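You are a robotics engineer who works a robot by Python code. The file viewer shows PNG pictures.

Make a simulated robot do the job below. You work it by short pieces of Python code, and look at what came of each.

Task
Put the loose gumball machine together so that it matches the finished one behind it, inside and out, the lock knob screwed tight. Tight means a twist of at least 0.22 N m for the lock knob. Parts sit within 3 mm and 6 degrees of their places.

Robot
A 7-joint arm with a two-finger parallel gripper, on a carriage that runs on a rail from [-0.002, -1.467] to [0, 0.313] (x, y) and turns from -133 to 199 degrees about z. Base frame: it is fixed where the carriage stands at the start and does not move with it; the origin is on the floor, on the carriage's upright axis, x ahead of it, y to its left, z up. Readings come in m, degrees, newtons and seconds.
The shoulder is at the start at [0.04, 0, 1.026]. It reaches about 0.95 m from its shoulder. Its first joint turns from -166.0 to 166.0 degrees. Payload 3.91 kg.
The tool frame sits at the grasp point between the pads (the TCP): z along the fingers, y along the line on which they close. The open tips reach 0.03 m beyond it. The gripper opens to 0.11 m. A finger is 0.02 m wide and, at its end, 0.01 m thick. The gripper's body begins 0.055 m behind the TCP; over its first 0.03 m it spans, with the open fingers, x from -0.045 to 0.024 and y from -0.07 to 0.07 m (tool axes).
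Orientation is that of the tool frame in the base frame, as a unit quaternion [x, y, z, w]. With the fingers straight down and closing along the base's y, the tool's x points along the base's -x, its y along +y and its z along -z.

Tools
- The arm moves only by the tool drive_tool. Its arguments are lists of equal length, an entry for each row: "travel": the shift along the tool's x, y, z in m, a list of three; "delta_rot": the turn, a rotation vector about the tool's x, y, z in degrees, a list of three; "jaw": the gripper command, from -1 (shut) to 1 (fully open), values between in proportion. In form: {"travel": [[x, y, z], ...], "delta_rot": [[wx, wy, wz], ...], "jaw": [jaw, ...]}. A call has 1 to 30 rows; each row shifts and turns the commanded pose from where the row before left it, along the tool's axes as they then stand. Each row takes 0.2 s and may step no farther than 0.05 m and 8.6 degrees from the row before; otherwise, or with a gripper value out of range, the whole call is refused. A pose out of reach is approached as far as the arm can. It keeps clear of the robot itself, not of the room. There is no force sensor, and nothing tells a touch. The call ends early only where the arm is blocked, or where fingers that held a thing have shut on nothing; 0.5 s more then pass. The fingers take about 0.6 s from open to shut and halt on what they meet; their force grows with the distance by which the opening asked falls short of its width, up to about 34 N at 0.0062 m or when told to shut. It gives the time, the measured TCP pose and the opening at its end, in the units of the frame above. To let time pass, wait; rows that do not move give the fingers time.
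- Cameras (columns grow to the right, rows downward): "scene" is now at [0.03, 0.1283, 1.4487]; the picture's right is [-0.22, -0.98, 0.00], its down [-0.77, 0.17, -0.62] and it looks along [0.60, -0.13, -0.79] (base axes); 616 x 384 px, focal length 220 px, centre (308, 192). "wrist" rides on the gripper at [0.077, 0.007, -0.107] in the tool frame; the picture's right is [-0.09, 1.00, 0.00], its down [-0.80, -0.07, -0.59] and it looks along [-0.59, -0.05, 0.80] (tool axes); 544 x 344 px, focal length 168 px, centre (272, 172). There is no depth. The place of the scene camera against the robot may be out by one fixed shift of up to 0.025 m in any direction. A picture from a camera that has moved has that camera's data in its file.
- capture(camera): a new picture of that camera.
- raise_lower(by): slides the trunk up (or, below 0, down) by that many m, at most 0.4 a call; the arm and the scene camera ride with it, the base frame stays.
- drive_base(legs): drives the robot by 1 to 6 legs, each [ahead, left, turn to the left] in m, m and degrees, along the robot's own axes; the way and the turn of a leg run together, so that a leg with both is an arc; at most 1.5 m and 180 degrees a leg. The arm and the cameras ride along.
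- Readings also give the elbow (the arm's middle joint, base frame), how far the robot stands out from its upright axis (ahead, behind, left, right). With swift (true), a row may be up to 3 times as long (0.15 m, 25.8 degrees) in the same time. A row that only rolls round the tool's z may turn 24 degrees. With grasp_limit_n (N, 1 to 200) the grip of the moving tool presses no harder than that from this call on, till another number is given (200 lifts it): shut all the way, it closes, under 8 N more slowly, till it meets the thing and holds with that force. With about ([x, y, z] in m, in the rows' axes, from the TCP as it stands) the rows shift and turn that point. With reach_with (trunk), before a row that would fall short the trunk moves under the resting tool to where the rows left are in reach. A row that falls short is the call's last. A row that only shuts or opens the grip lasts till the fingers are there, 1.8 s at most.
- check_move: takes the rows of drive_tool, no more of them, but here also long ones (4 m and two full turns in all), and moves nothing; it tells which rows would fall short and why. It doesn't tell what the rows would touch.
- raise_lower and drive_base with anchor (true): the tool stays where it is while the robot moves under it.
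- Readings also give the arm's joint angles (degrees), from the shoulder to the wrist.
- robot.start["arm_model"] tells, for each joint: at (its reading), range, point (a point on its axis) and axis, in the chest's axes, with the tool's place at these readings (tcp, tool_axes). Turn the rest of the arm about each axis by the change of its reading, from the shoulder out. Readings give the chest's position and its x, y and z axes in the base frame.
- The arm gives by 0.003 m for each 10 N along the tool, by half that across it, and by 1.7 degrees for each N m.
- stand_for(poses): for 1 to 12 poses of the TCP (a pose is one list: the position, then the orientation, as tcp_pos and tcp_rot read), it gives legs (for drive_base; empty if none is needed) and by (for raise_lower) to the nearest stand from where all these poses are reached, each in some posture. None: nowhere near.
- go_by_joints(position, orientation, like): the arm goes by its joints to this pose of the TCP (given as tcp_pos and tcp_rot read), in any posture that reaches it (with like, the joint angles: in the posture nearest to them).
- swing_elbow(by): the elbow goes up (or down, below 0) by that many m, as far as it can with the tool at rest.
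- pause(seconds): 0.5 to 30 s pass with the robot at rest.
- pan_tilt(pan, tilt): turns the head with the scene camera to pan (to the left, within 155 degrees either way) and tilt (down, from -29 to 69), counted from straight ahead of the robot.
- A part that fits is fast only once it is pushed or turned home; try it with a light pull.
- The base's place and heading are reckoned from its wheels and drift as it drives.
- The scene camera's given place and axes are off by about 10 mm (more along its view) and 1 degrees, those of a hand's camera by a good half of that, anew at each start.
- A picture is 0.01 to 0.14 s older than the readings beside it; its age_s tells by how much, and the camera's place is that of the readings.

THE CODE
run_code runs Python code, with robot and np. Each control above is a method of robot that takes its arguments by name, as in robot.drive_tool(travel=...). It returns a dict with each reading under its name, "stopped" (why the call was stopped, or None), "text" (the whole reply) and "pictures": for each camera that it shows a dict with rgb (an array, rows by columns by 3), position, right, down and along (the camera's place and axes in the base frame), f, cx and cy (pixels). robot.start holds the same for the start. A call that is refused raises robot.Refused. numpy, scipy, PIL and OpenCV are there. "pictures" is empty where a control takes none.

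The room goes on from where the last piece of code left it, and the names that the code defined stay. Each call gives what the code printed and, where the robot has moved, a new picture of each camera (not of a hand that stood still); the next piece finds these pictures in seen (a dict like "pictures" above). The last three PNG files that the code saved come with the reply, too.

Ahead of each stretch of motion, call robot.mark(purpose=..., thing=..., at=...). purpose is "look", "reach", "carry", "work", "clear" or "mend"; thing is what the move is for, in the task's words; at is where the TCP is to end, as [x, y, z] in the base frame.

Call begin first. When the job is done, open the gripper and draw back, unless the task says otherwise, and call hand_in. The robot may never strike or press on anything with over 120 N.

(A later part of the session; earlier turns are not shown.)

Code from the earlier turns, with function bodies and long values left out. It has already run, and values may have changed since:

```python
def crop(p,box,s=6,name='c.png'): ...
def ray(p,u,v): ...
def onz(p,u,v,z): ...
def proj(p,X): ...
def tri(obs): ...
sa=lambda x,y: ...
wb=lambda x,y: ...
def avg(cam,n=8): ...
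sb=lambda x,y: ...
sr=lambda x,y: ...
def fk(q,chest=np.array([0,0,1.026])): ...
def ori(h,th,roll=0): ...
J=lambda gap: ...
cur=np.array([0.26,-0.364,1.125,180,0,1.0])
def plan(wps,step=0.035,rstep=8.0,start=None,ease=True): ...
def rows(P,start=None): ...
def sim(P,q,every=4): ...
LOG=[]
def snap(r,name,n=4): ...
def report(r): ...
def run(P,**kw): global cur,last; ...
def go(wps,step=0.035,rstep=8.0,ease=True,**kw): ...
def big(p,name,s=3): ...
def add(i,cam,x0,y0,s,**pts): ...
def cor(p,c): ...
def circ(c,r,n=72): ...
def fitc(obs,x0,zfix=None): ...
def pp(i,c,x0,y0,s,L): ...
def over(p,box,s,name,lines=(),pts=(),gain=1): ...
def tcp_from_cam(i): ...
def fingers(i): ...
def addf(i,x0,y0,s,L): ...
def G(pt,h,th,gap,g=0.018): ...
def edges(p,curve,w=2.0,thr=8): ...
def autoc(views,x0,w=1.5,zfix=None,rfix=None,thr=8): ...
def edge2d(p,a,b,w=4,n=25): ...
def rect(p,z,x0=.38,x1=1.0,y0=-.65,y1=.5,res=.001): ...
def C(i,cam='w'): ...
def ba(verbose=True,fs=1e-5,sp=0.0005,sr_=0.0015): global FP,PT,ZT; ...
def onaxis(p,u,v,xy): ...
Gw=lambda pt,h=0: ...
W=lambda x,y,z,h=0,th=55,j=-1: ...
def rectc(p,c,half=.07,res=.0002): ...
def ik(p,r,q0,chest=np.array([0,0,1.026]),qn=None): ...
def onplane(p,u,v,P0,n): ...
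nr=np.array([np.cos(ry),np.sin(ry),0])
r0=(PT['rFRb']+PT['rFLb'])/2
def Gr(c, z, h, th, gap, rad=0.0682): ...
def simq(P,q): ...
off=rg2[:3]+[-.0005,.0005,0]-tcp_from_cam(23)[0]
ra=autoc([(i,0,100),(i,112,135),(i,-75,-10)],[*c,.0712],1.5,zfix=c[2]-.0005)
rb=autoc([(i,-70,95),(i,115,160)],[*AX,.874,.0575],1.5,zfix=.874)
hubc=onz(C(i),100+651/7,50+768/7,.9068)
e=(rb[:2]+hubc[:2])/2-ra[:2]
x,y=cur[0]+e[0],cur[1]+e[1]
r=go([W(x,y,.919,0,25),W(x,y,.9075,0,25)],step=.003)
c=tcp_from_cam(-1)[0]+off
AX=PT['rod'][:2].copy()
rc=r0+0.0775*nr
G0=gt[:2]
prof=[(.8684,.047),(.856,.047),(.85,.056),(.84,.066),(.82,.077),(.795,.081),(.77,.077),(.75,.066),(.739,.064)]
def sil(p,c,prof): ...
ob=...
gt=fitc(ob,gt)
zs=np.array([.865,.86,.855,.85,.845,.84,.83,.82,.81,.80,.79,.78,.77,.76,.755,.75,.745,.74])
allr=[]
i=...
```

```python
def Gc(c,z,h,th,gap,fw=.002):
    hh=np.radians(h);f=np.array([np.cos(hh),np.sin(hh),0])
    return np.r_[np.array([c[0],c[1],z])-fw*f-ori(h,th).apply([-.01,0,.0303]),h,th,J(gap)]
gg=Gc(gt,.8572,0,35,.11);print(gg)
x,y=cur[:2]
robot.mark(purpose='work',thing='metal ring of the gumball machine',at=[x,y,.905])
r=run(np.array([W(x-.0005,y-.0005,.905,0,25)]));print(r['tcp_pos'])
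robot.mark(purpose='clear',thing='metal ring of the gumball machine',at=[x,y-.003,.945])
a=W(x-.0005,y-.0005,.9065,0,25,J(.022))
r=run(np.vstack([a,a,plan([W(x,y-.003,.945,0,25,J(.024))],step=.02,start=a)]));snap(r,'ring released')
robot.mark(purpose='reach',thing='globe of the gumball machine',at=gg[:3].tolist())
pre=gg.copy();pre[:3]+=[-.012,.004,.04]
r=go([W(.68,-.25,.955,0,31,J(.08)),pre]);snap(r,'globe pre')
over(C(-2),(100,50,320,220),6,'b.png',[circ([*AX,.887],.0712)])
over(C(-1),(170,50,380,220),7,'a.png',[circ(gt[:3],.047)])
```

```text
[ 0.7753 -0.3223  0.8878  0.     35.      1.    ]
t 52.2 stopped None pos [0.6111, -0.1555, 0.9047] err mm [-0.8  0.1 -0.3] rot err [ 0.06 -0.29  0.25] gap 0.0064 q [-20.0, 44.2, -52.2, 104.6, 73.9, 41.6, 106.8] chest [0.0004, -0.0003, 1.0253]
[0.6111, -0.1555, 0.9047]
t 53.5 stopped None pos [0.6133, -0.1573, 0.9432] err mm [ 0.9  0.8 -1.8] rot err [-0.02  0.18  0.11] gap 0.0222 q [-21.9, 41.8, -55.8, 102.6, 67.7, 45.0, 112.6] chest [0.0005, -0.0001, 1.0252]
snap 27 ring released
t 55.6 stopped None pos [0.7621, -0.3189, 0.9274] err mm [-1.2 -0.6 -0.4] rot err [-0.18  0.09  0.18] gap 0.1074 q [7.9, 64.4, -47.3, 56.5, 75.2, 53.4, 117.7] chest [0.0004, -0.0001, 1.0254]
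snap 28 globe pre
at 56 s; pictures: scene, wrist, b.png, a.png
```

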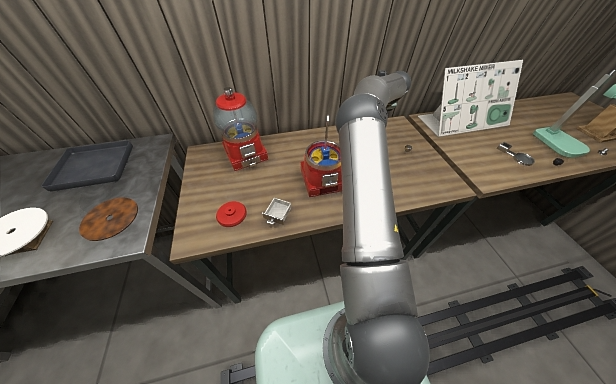

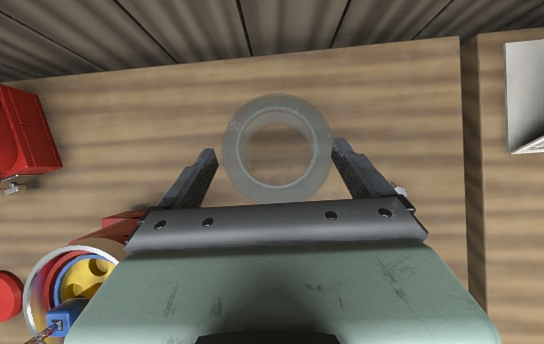

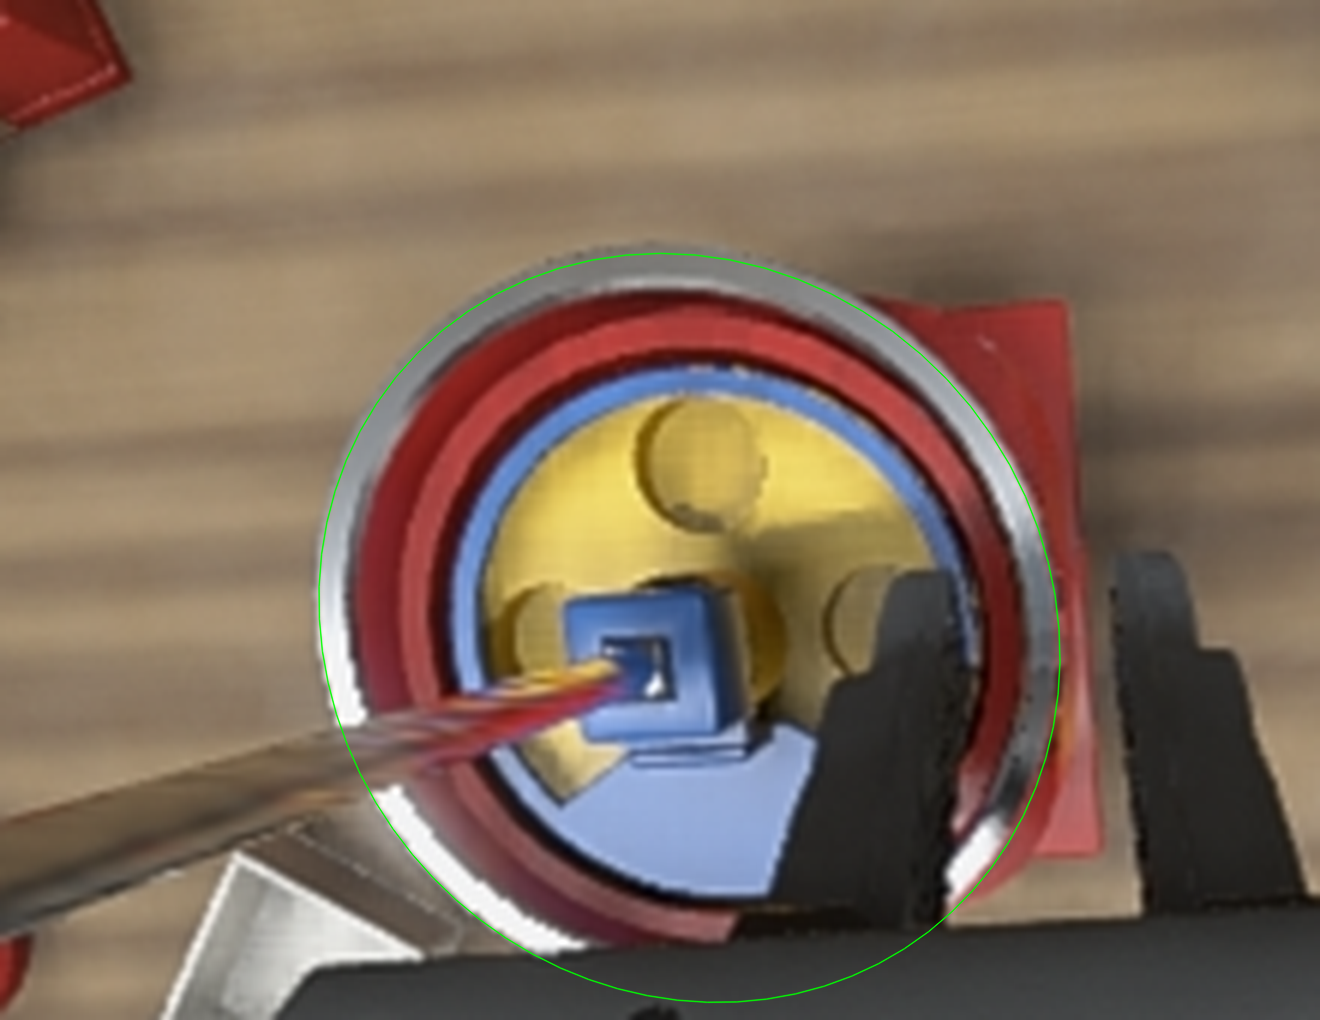

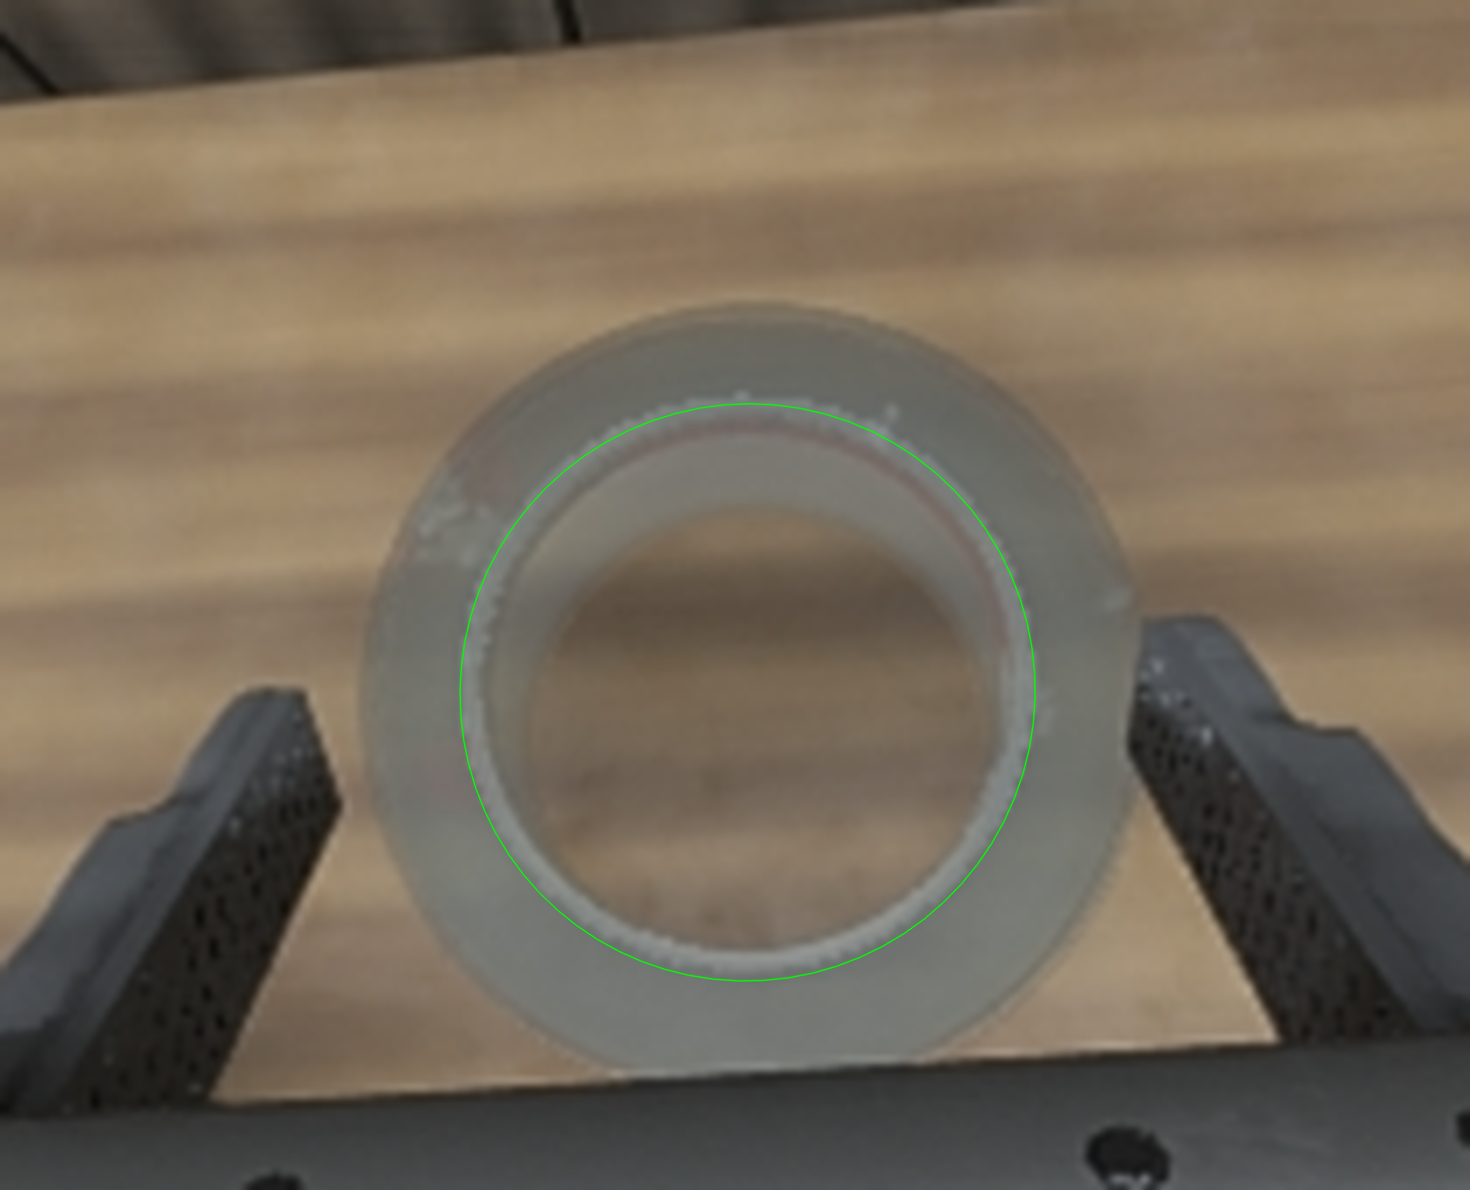

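```python
g2=autoc([28],gt,2,zfix=gt[2],thr=3)
gc2=(g2[:2]+gt[:2])/2
gg=Gc(gc2+[.001,.0003],.8575,0,35,.11)
m=gg.copy();m[:3]+=[-.002,0,.018]
r=go([m,gg],step=.012);snap(r,'globe straddle');print(tcp_from_cam(-1)[0])
g3=autoc([len(LOG)-1],g2,2,zfix=gt[2],thr=3)
if np.linalg.norm(g3[:2]-g2[:2])<.003:
    cl=gg.copy();cl[5]=-1;r=run(np.array([cl]),grasp_limit_n=24);snap(r,'globe grip');print(tcp_from_cam(-1)[0])
over(C(-1),(170,50,380,220),7,'a.png',[circ(g3[:3],.047)])
```

```text
circle [ 0.7879 -0.3225  0.8675  0.0469] n 89 med mm 0.2
t 56.9 stopped None pos [0.7749, -0.3214, 0.8882] err mm [-2.1  0.7  0.1] rot err [-0.29  0.09  0.15] gap 0.1074 q [9.3, 69.7, -47.4, 51.8, 77.6, 52.2, 118.4] chest [-0.0006, 0.001, 1.0256]
snap 29 globe straddle
[ 0.7766 -0.323   0.8872]
circle [ 0.7884 -0.3222  0.8675  0.0468] n 86 med mm 0.18
t 58.1 stopped None pos [0.7749, -0.3212, 0.8882] err mm [-2.1  0.9  0.1] rot err [-0.15 -0.02 -0.29] gap 0.0925 q [9.1, 69.6, -47.4, 52.0, 77.6, 51.9, 118.8] chest [-0.0006, 0.001, 1.0256]
snap 30 globe grip
[ 0.7765 -0.3228  0.8872]
at 58 s; pictures: scene, wrist, a.png
```

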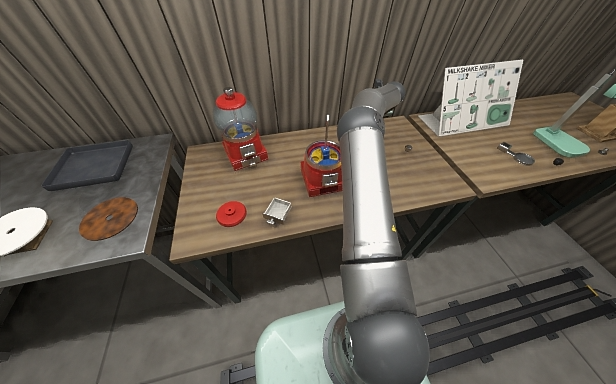

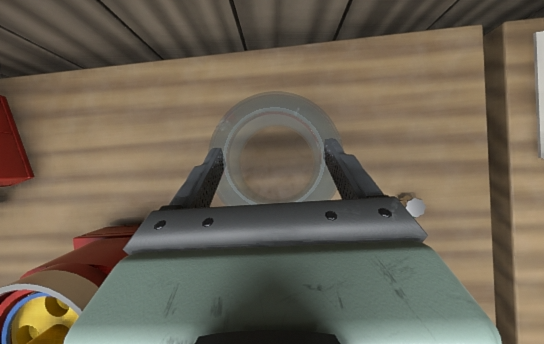

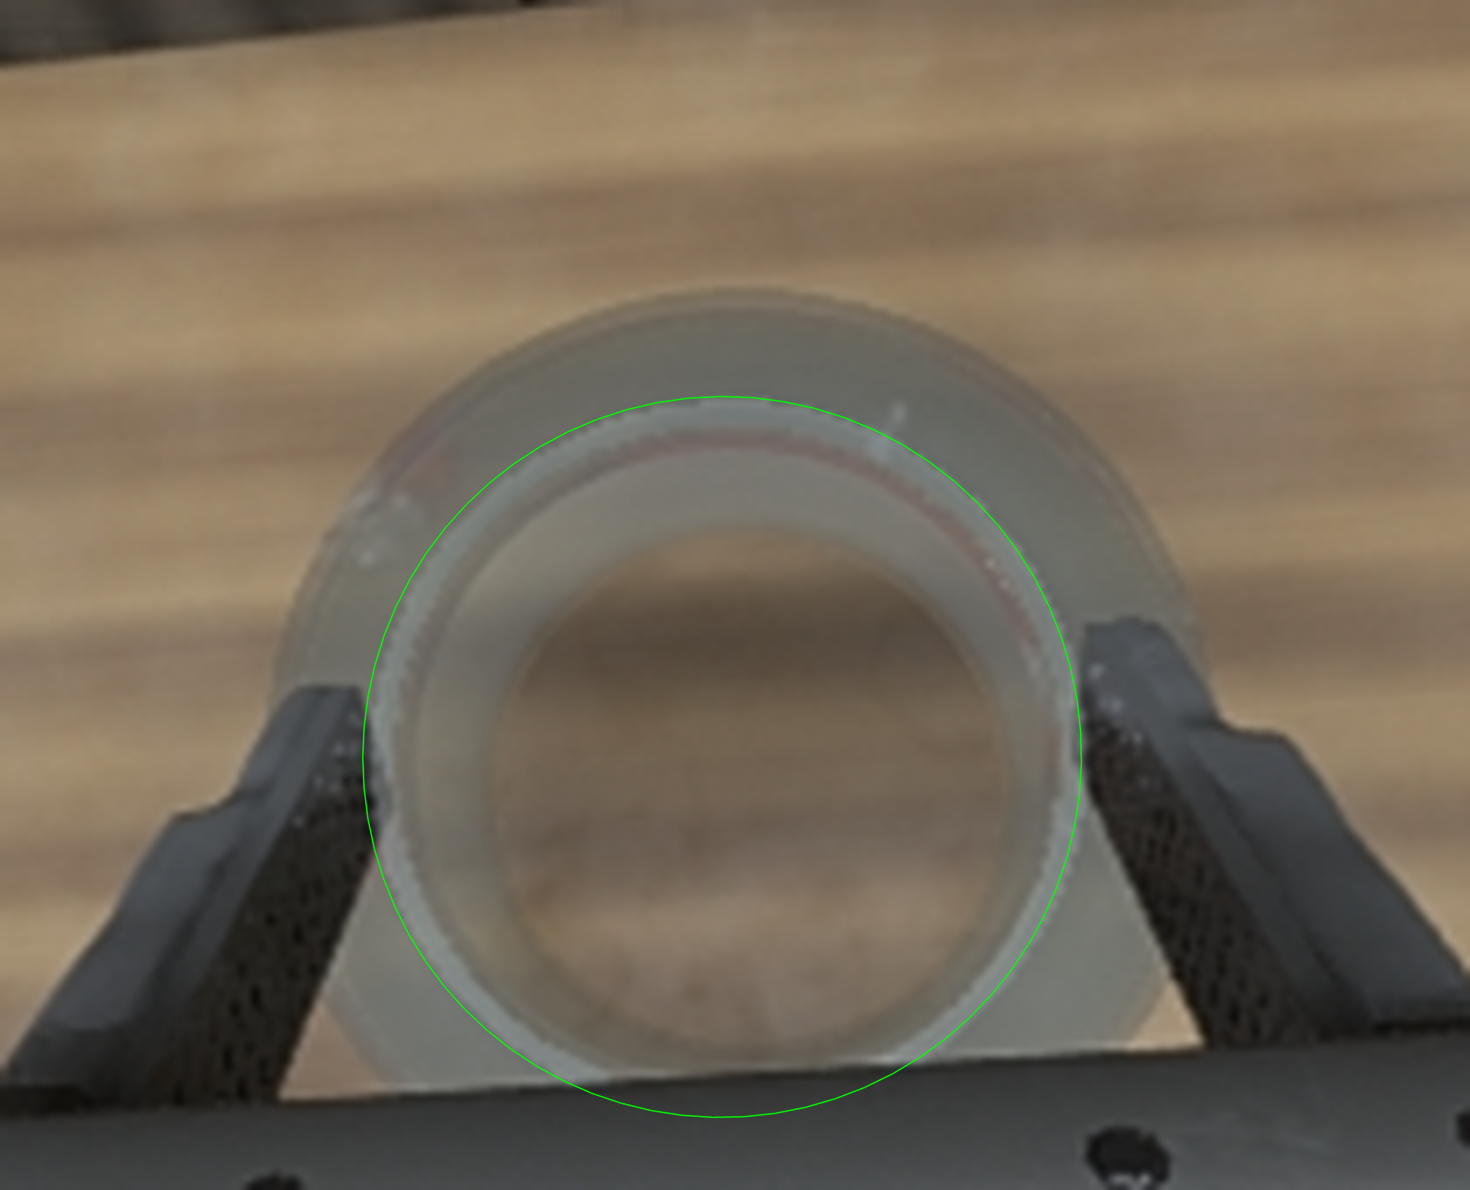

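```python
g4=autoc([30],g3,2,zfix=gt[2],thr=3);goff=g4[:3]-tcp_from_cam(30)[0];print(goff)
tx,ty=AX[0]+.0008-goff[0]+.001,AX[1]-goff[1]
robot.mark(purpose='carry',thing='globe of the gumball machine',at=[tx,ty,1.022])
r=go([W(cur[0]-.003,cur[1],.925,0,35)],step=.015);snap(r,'globe lifted')
c=tcp_from_cam(-1)[0]+goff;g5=autoc([len(LOG)-1],[*c,.047],2,zfix=c[2],thr=3);print(g5[:3]-c,g5[3]-g4[3])
P=plan([W(.735,-.30,1.08,0,35),W(.665,-.21,1.21,0,35),W(tx+.002,ty-.012,1.212,0,35),W(tx,ty,1.17,0,35),W(tx,ty,1.045,0,35)],step=.028)
t=robot.check_move(**rows(P))['text'];print(t)
if abs(g5[3]-g4[3])<.0006 and abs(r['finger_gap']-.0925)<.001 and 'every' in t:
    r=run(P);snap(r,'globe above ring');print(tcp_from_cam(-1)[0])
c=tcp_from_cam(-1)[0]+goff
over(C(-1),(190,70,360,215),8,'a.png',[circ(c,.047),circ([*AX,.874],.0575)]);crop(C(-1),(190,70,360,215),8,'b.png')
```

```text
circle [ 0.788  -0.3231  0.8675  0.0468] n 86 med mm 0.14
[ 0.0115 -0.0002 -0.0197]
t 59.4 stopped None pos [0.7745, -0.3224, 0.9236] err mm [ 0.5 -0.3 -1.4] rot err [-0.18  0.09 -0.18] gap 0.0926 q [8.7, 66.8, -48.4, 52.1, 75.3, 54.2, 120.9] chest [-0.0003, 0.0009, 1.0256]
snap 31 globe lifted
circle [ 0.7856 -0.3211  0.9028  0.0468] n 84 med mm 0.18
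[-0.  0.  0.] 1.930870635109827e-06
every row is in reach
t 64.6 stopped None pos [0.6072, -0.0887, 1.0445] err mm [-2.5  0.2 -0.5] rot err [-0.15 -0.02 -0.29] gap 0.0925 q [-39.0, 28.0, -63.7, 108.2, 62.2, 37.1, 121.2] chest [-0.0006, 0.001, 1.0256]
snap 32 globe above ring
[ 0.6071 -0.0883  1.0441]
at 65 s; pictures: scene, wrist, a.png, b.png
```

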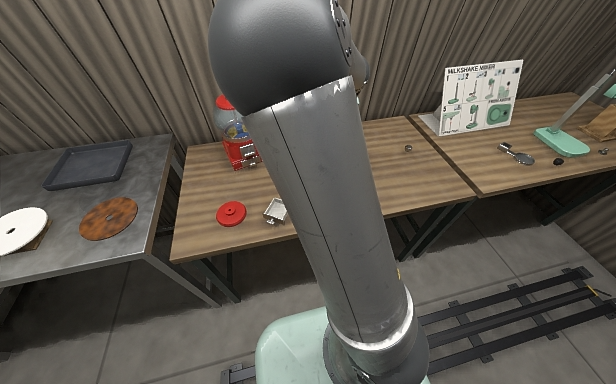

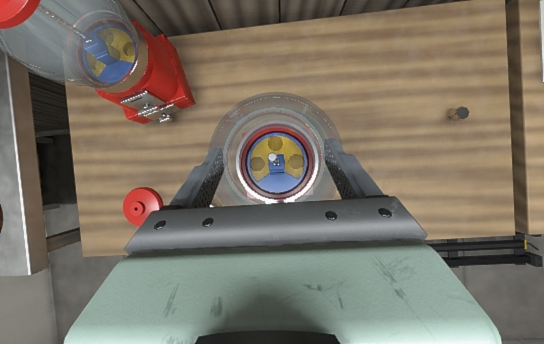

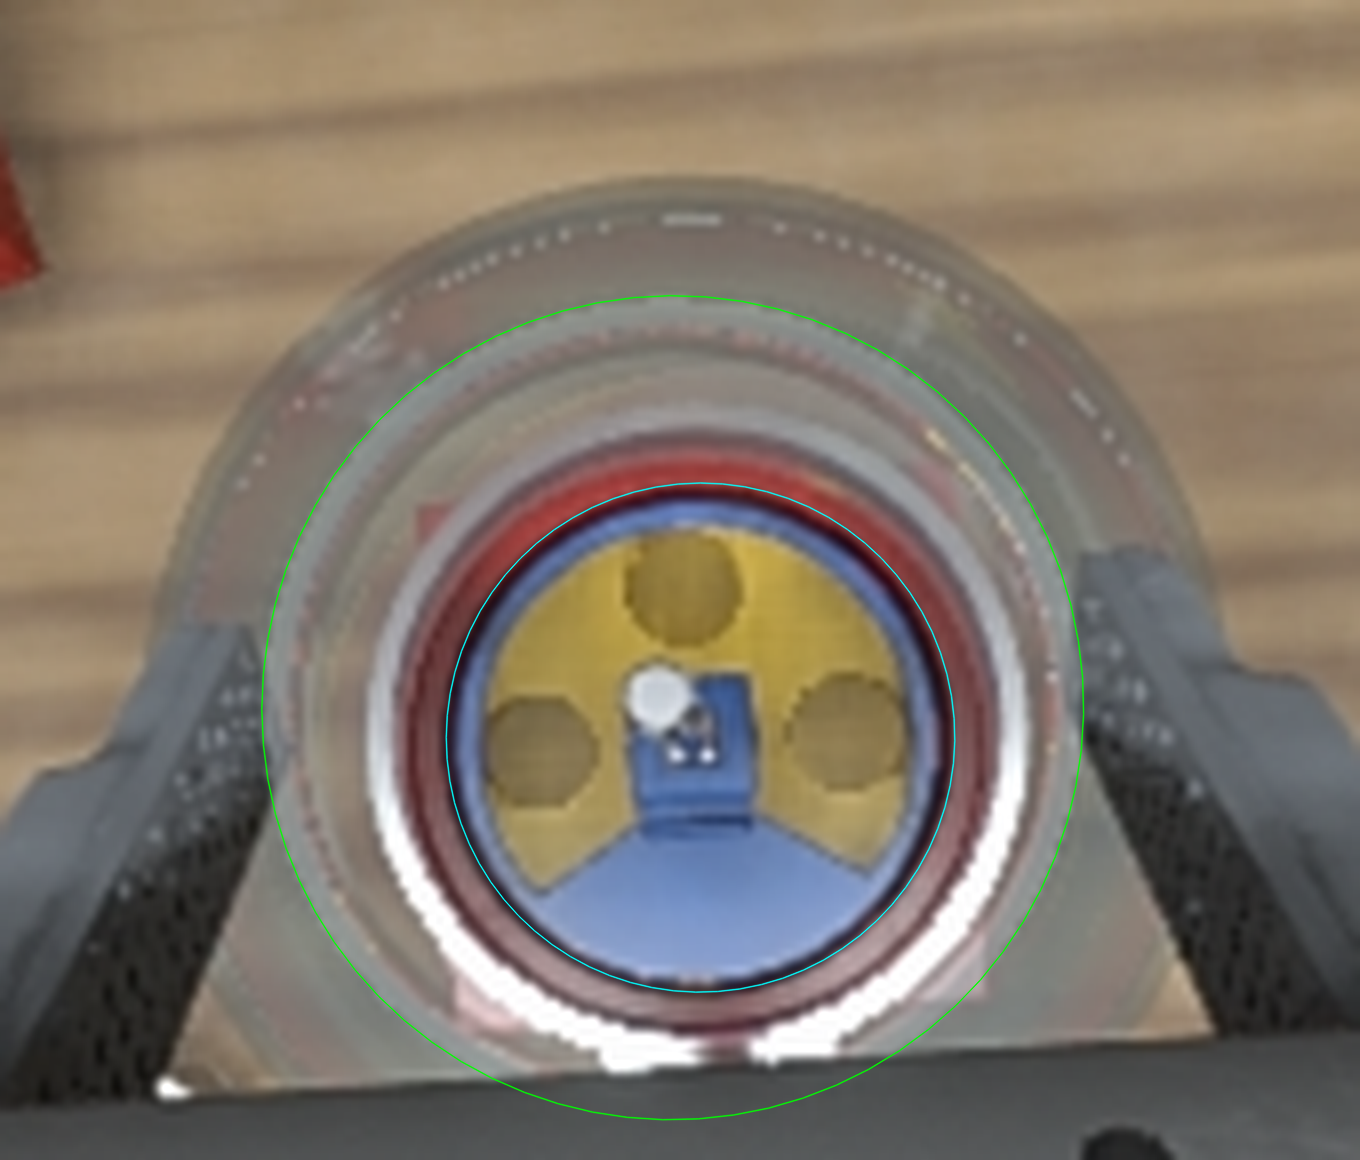

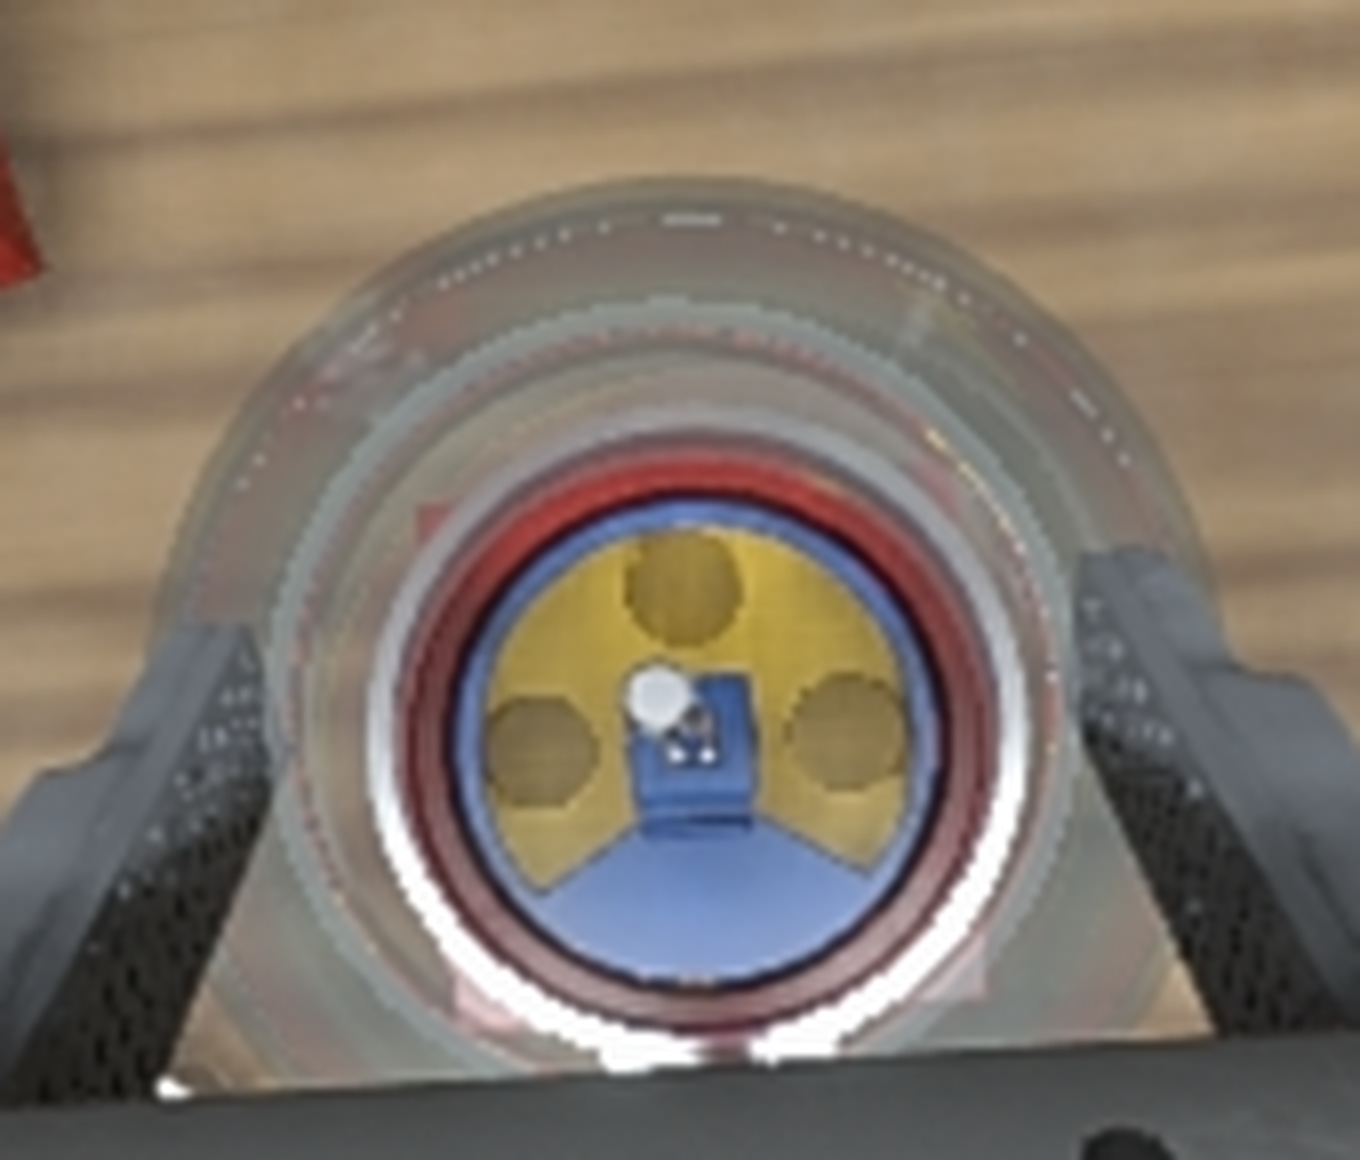

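```python
p31=tcp_from_cam(31)[0];p32=tcp_from_cam(32)[0]
b31=autoc([(31,-130,130)],[*(p31+goff)[:2],p31[2]-.1485,.061],2,zfix=p31[2]-.1485,thr=3)
uv=proj(C(31),b31[:3]);b32=onz(C(32),*uv,p32[2]-.1485);print('foot',b32,'top',p32+goff)
k1=autoc([32],[*AX,.872,.055],1.2,zfix=.872);k2=autoc([(32,-120,120)],[*AX,.886,.0712],1.5,zfix=.886)
print('rod',onz(C(32),190+660/8,70+697/8,1.0403))
e=(k1[:2]+k2[:2])/2-b32[:2];print('corr',e);assert np.linalg.norm(e)<.004
x,y=cur[0]+e[0]*.85,cur[1]+e[1]*.85
r=go([W(x,y,1.040,0,35),W(x,y,1.0225,0,35)],step=.004);snap(r,'globe seated');print(tcp_from_cam(-1)[0])
c=tcp_from_cam(-1)[0]+goff
over(C(-1),(190,70,360,215),8,'a.png',[circ(c,.047)]);crop(C(32),(0,0,210,140),7,'b.png')
```

```text
circle [ 0.7828 -0.3206  0.774   0.0624] n 87 med mm 0.49
foot [ 0.6156 -0.0881  0.8956] top [ 0.6186 -0.0885  1.0244]
circle [ 0.6184 -0.0883  0.872   0.0546] n 90 med mm 0.18
circle [ 0.6194 -0.0884  0.886   0.0719] n 80 med mm 0.17
rod [ 0.6193 -0.0887  1.0403]
corr [ 0.0033 -0.0002]
t 66.2 stopped None pos [0.6117, -0.0901, 1.0226] err mm [-0.8 -1.   0.1] rot err [-0.12 -0.02 -0.4 ] gap 0.0925 q [-36.0, 29.4, -60.2, 109.0, 66.1, 35.2, 117.4] chest [-0.0008, 0.001, 1.0257]
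snap 33 globe seated
[ 0.6104 -0.0903  1.0228]
at 66 s; pictures: scene, wrist, a.png, b.png
```

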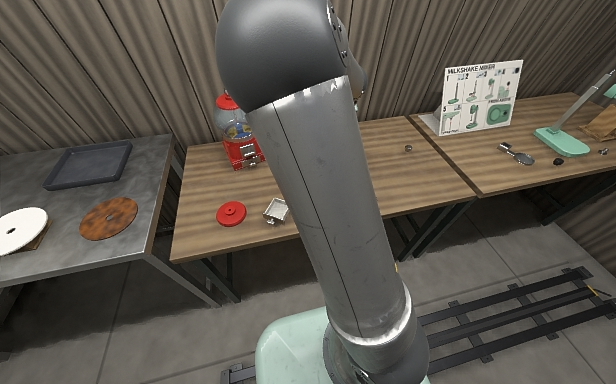

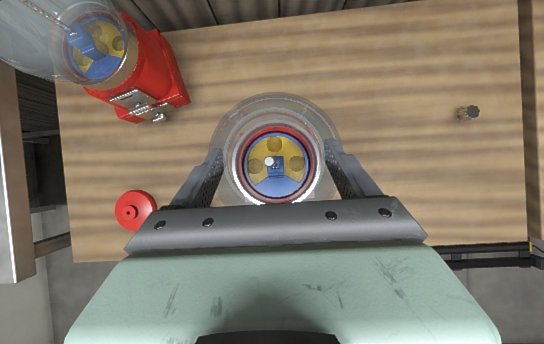

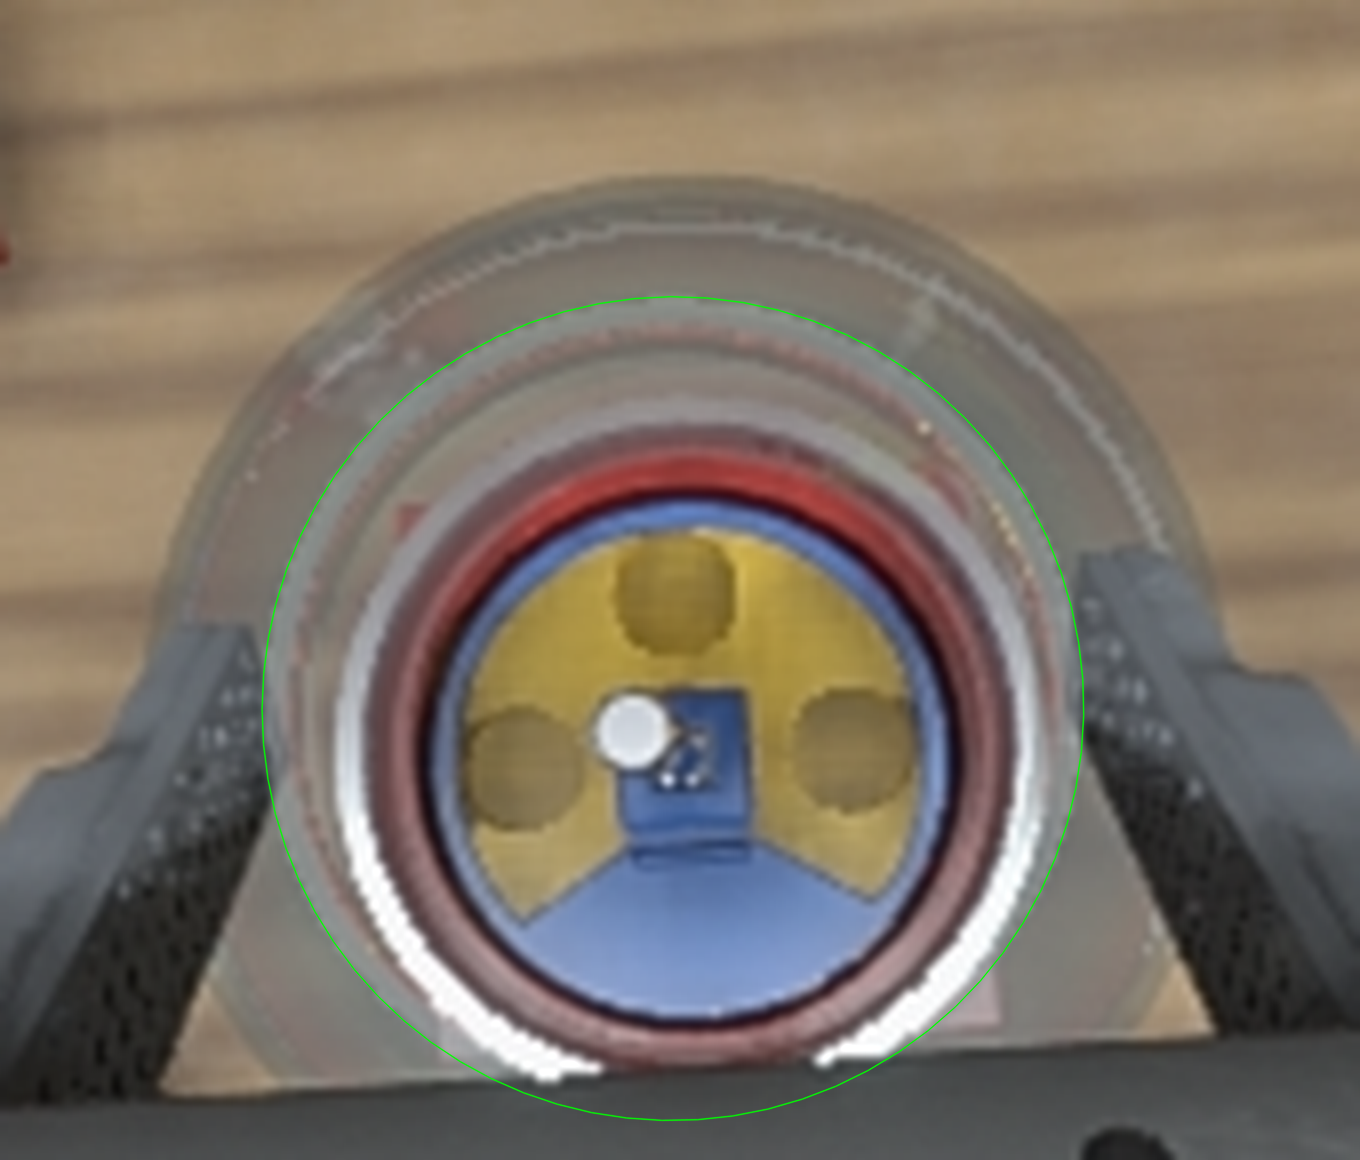

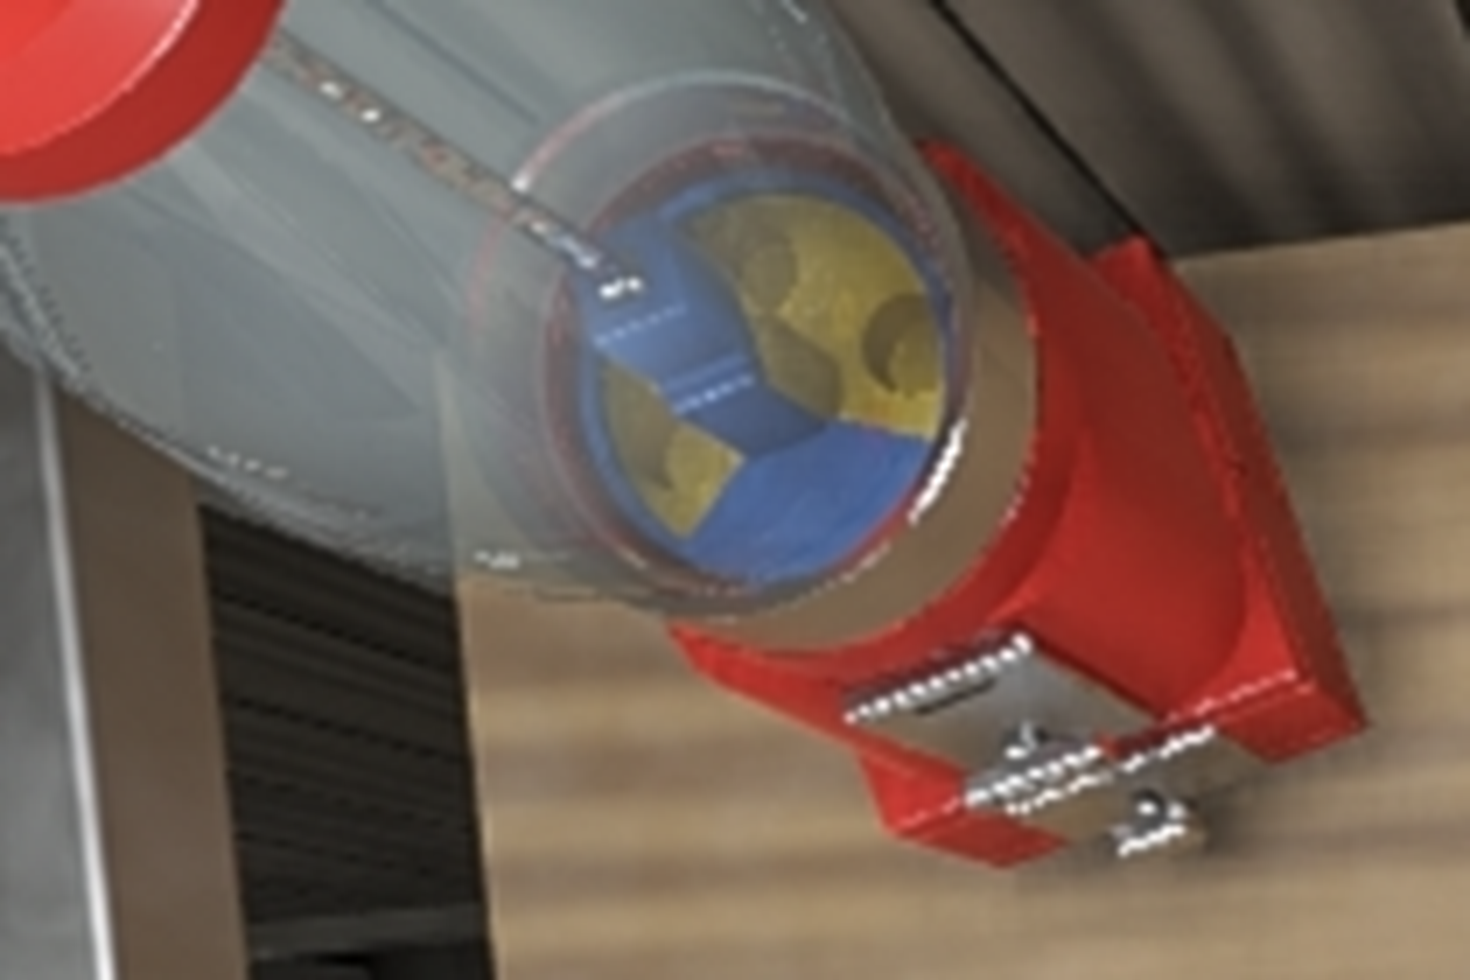

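```python
robot.mark(purpose='work',thing='globe of the gumball machine',at=[cur[0]-.002,cur[1]+.001,1.02])
r=go([W(cur[0]-.002,cur[1]+.0012,1.0195,0,35)],step=.002);snap(r,'globe pressed');print(tcp_from_cam(-1)[0])
ld=PT['lid']
over(C(10),(10,215,100,305),11,'a.png',[circ(ld,.018),circ(ld-[0,0,.012],.018),circ(ld-[0,0,.012],.05),circ([*ld[:2],.739],.054),circ(ld,.005)])
crop(C(10),(10,215,100,305),11,'b.png')
crop(C(7),(20,0,130,90),11,'c.png')
```

```text
t 66.8 stopped None pos [0.6116, -0.089, 1.0224] err mm [ 1.1 -1.1  2.9] rot err [-0.33 -0.17 -0.47] gap 0.0925 q [-36.1, 29.2, -60.1, 109.4, 66.3, 34.8, 117.1] chest [-0.0008, 0.0009, 1.0257]
snap 34 globe pressed
[ 0.6087 -0.089   1.0206]
at 67 s; pictures: scene, wrist, a.png, b.png, c.png
```

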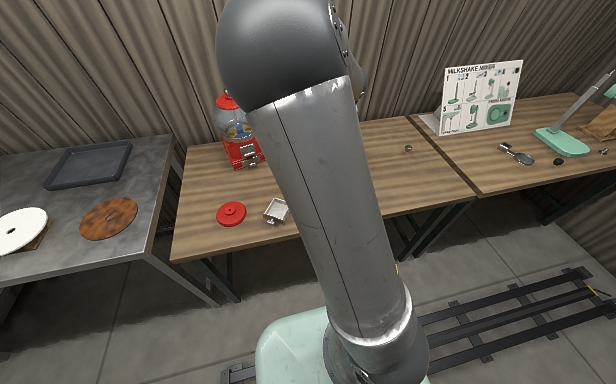

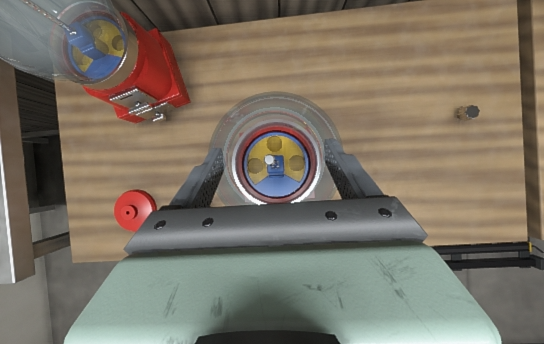

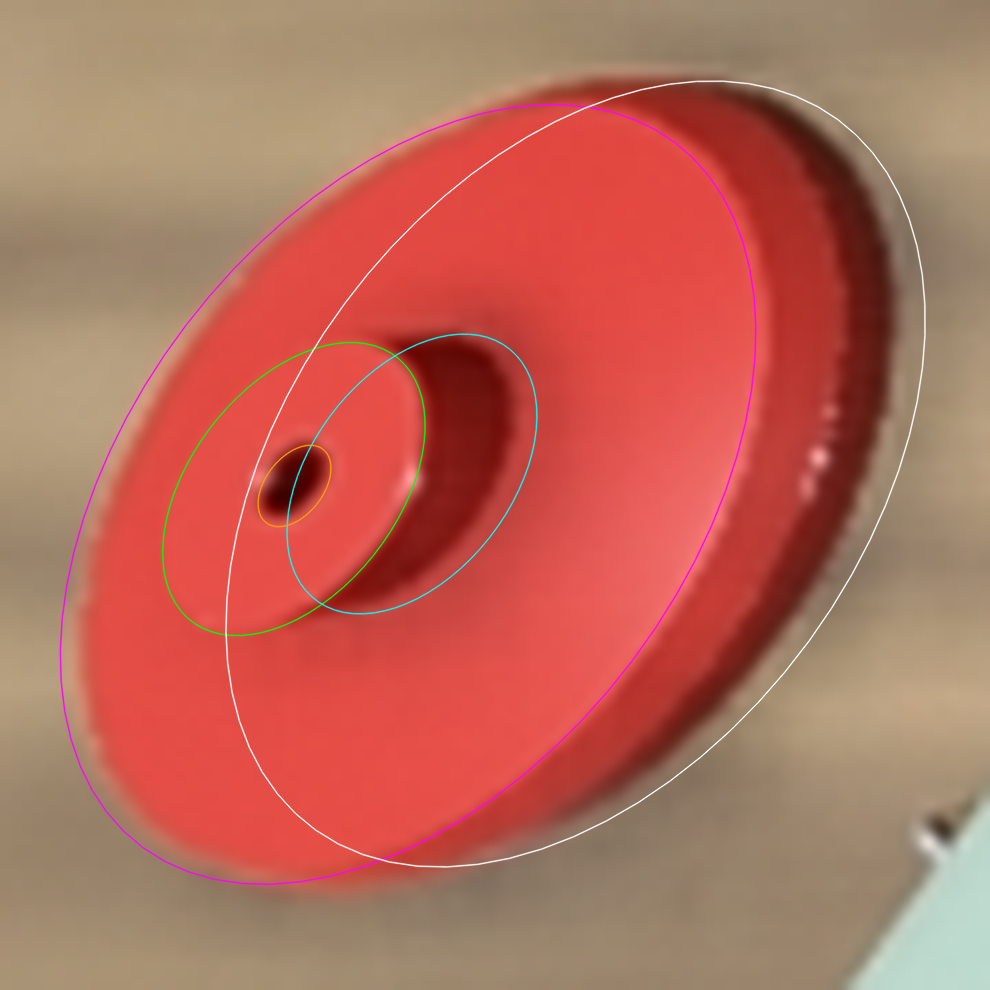

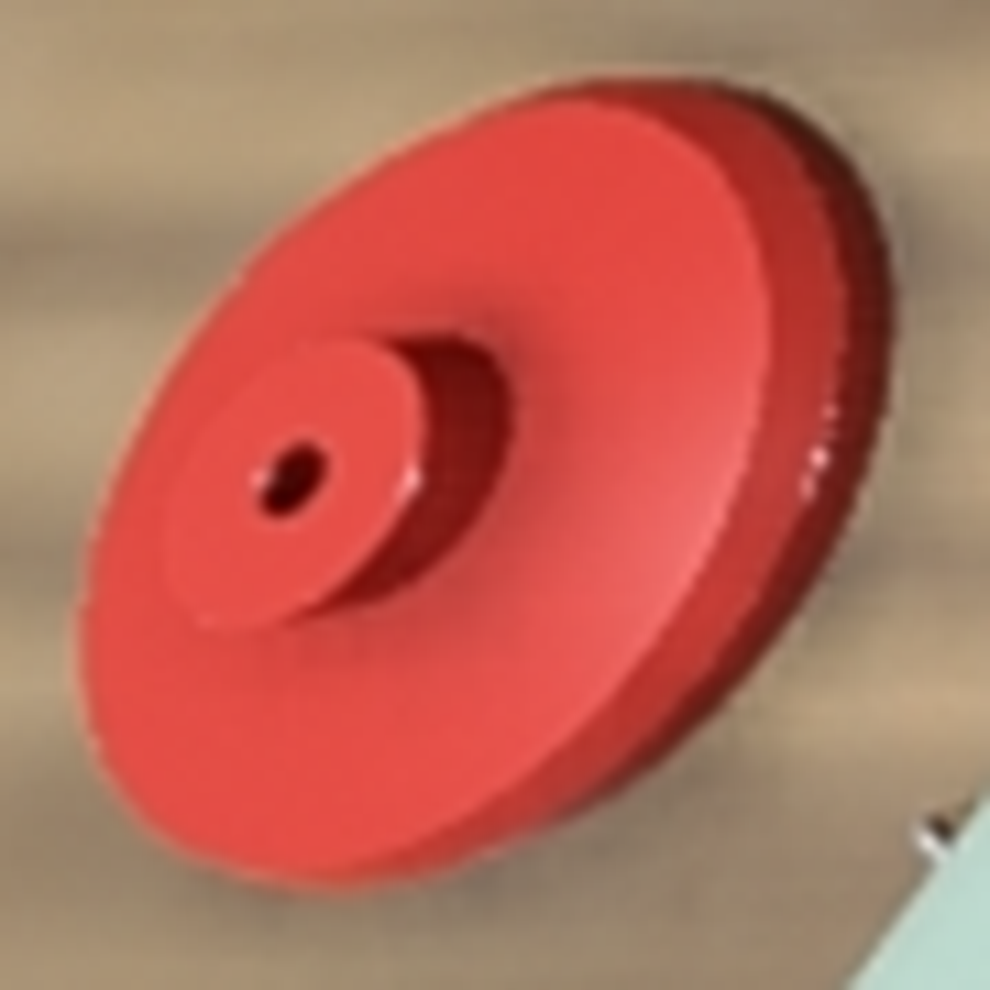

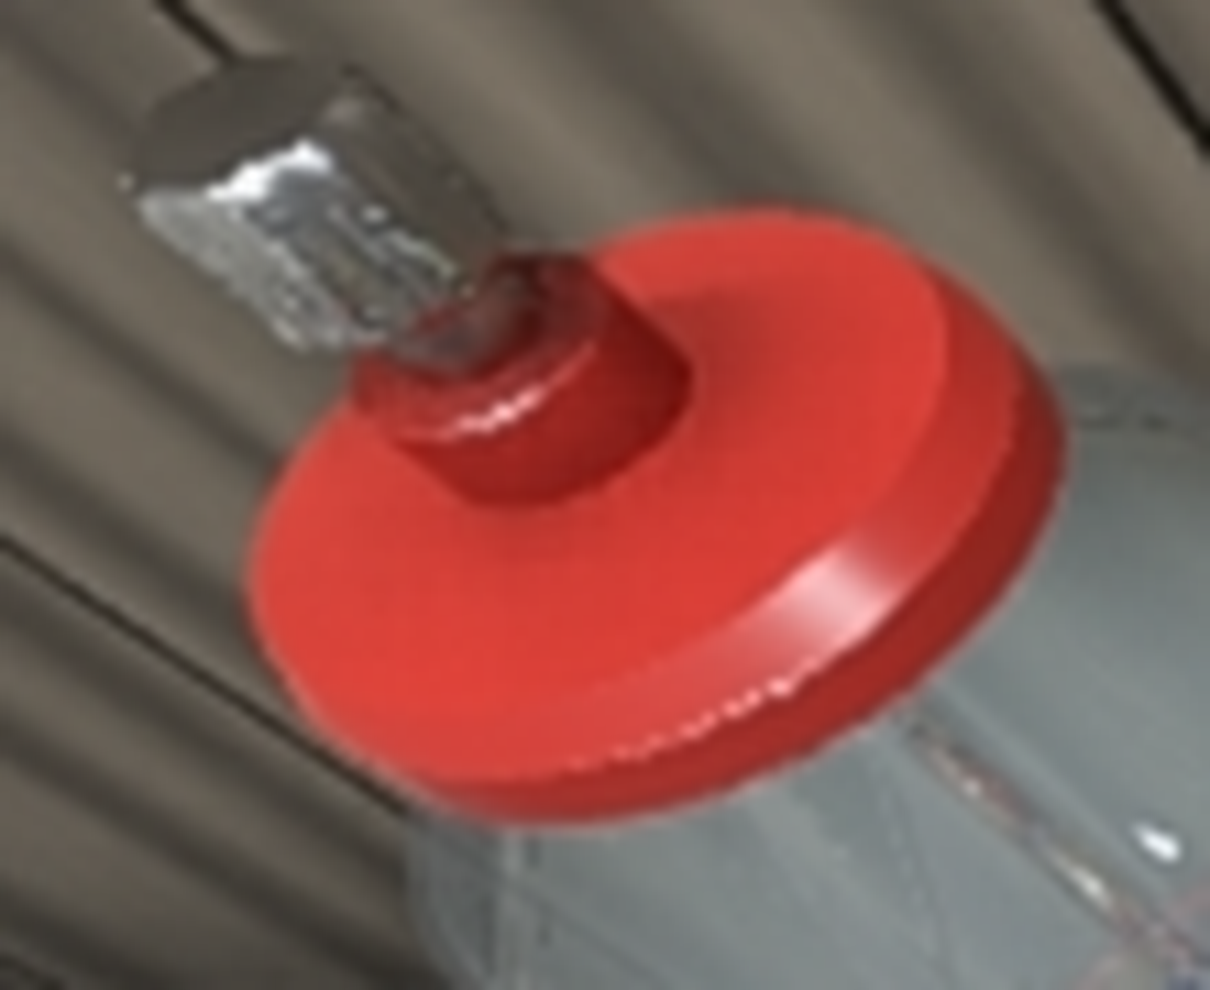

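```python
x,y=cur[:2]
robot.mark(purpose='clear',thing='globe of the gumball machine',at=[x-.012,y,1.09])
a=W(x,y,1.022,0,35,1)
r=run(np.vstack([a,a,plan([W(x-.012,y,1.09,0,35,1)],step=.025,start=a)]));snap(r,'globe released')
gl=Gc(ld,.762,35,32,.055);pre=gl.copy();pre[:3]+=[-.004,-.006,.045];pre[5]=J(.06)
P=plan([W(.565,.08,1.05,15,33,J(.08)),W(.53,.24,.93,32,32,J(.062)),pre])
t=robot.check_move(**rows(np.vstack([P,gl])))['text'];print(t);assert 'every' in t
robot.mark(purpose='reach',thing='lid of the gumball machine',at=gl[:3].tolist())
r=run(P);snap(r,'lid pre')
over(C(-2),(210,90,340,215),8,'b.png',[circ([*AX,1.002],.047)],pts=[PT['rod']])
over(C(-1),(190,70,360,215),8,'a.png',[circ(ld,.018),circ(ld,.005)]);crop(C(-1,'s'),(280,95,380,200),8,'c.png')
```

```text
t 68.3 stopped None pos [0.5971, -0.0889, 1.0883] err mm [-1.4 -1.  -1.7] rot err [-0.11  0.09 -0.03] gap 0.1098 q [-43.8, 24.2, -69.4, 106.2, 53.9, 40.6, 127.9] chest [-0.0007, 0.001, 1.0256]
snap 35 globe released
every row is in reach
t 71.7 stopped None pos [0.5198, 0.2665, 0.8366] err mm [-0.9 -3.3 -1.4] rot err [ 0.18 -0.06 -0.1 ] gap 0.0595 q [-56.1, 40.3, -34.4, 118.9, 110.5, 22.9, 74.5] chest [-0.0005, 0.0011, 1.0256]
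snap 36 lid pre
at 72 s; pictures: scene, wrist, b.png, a.png, c.png
```

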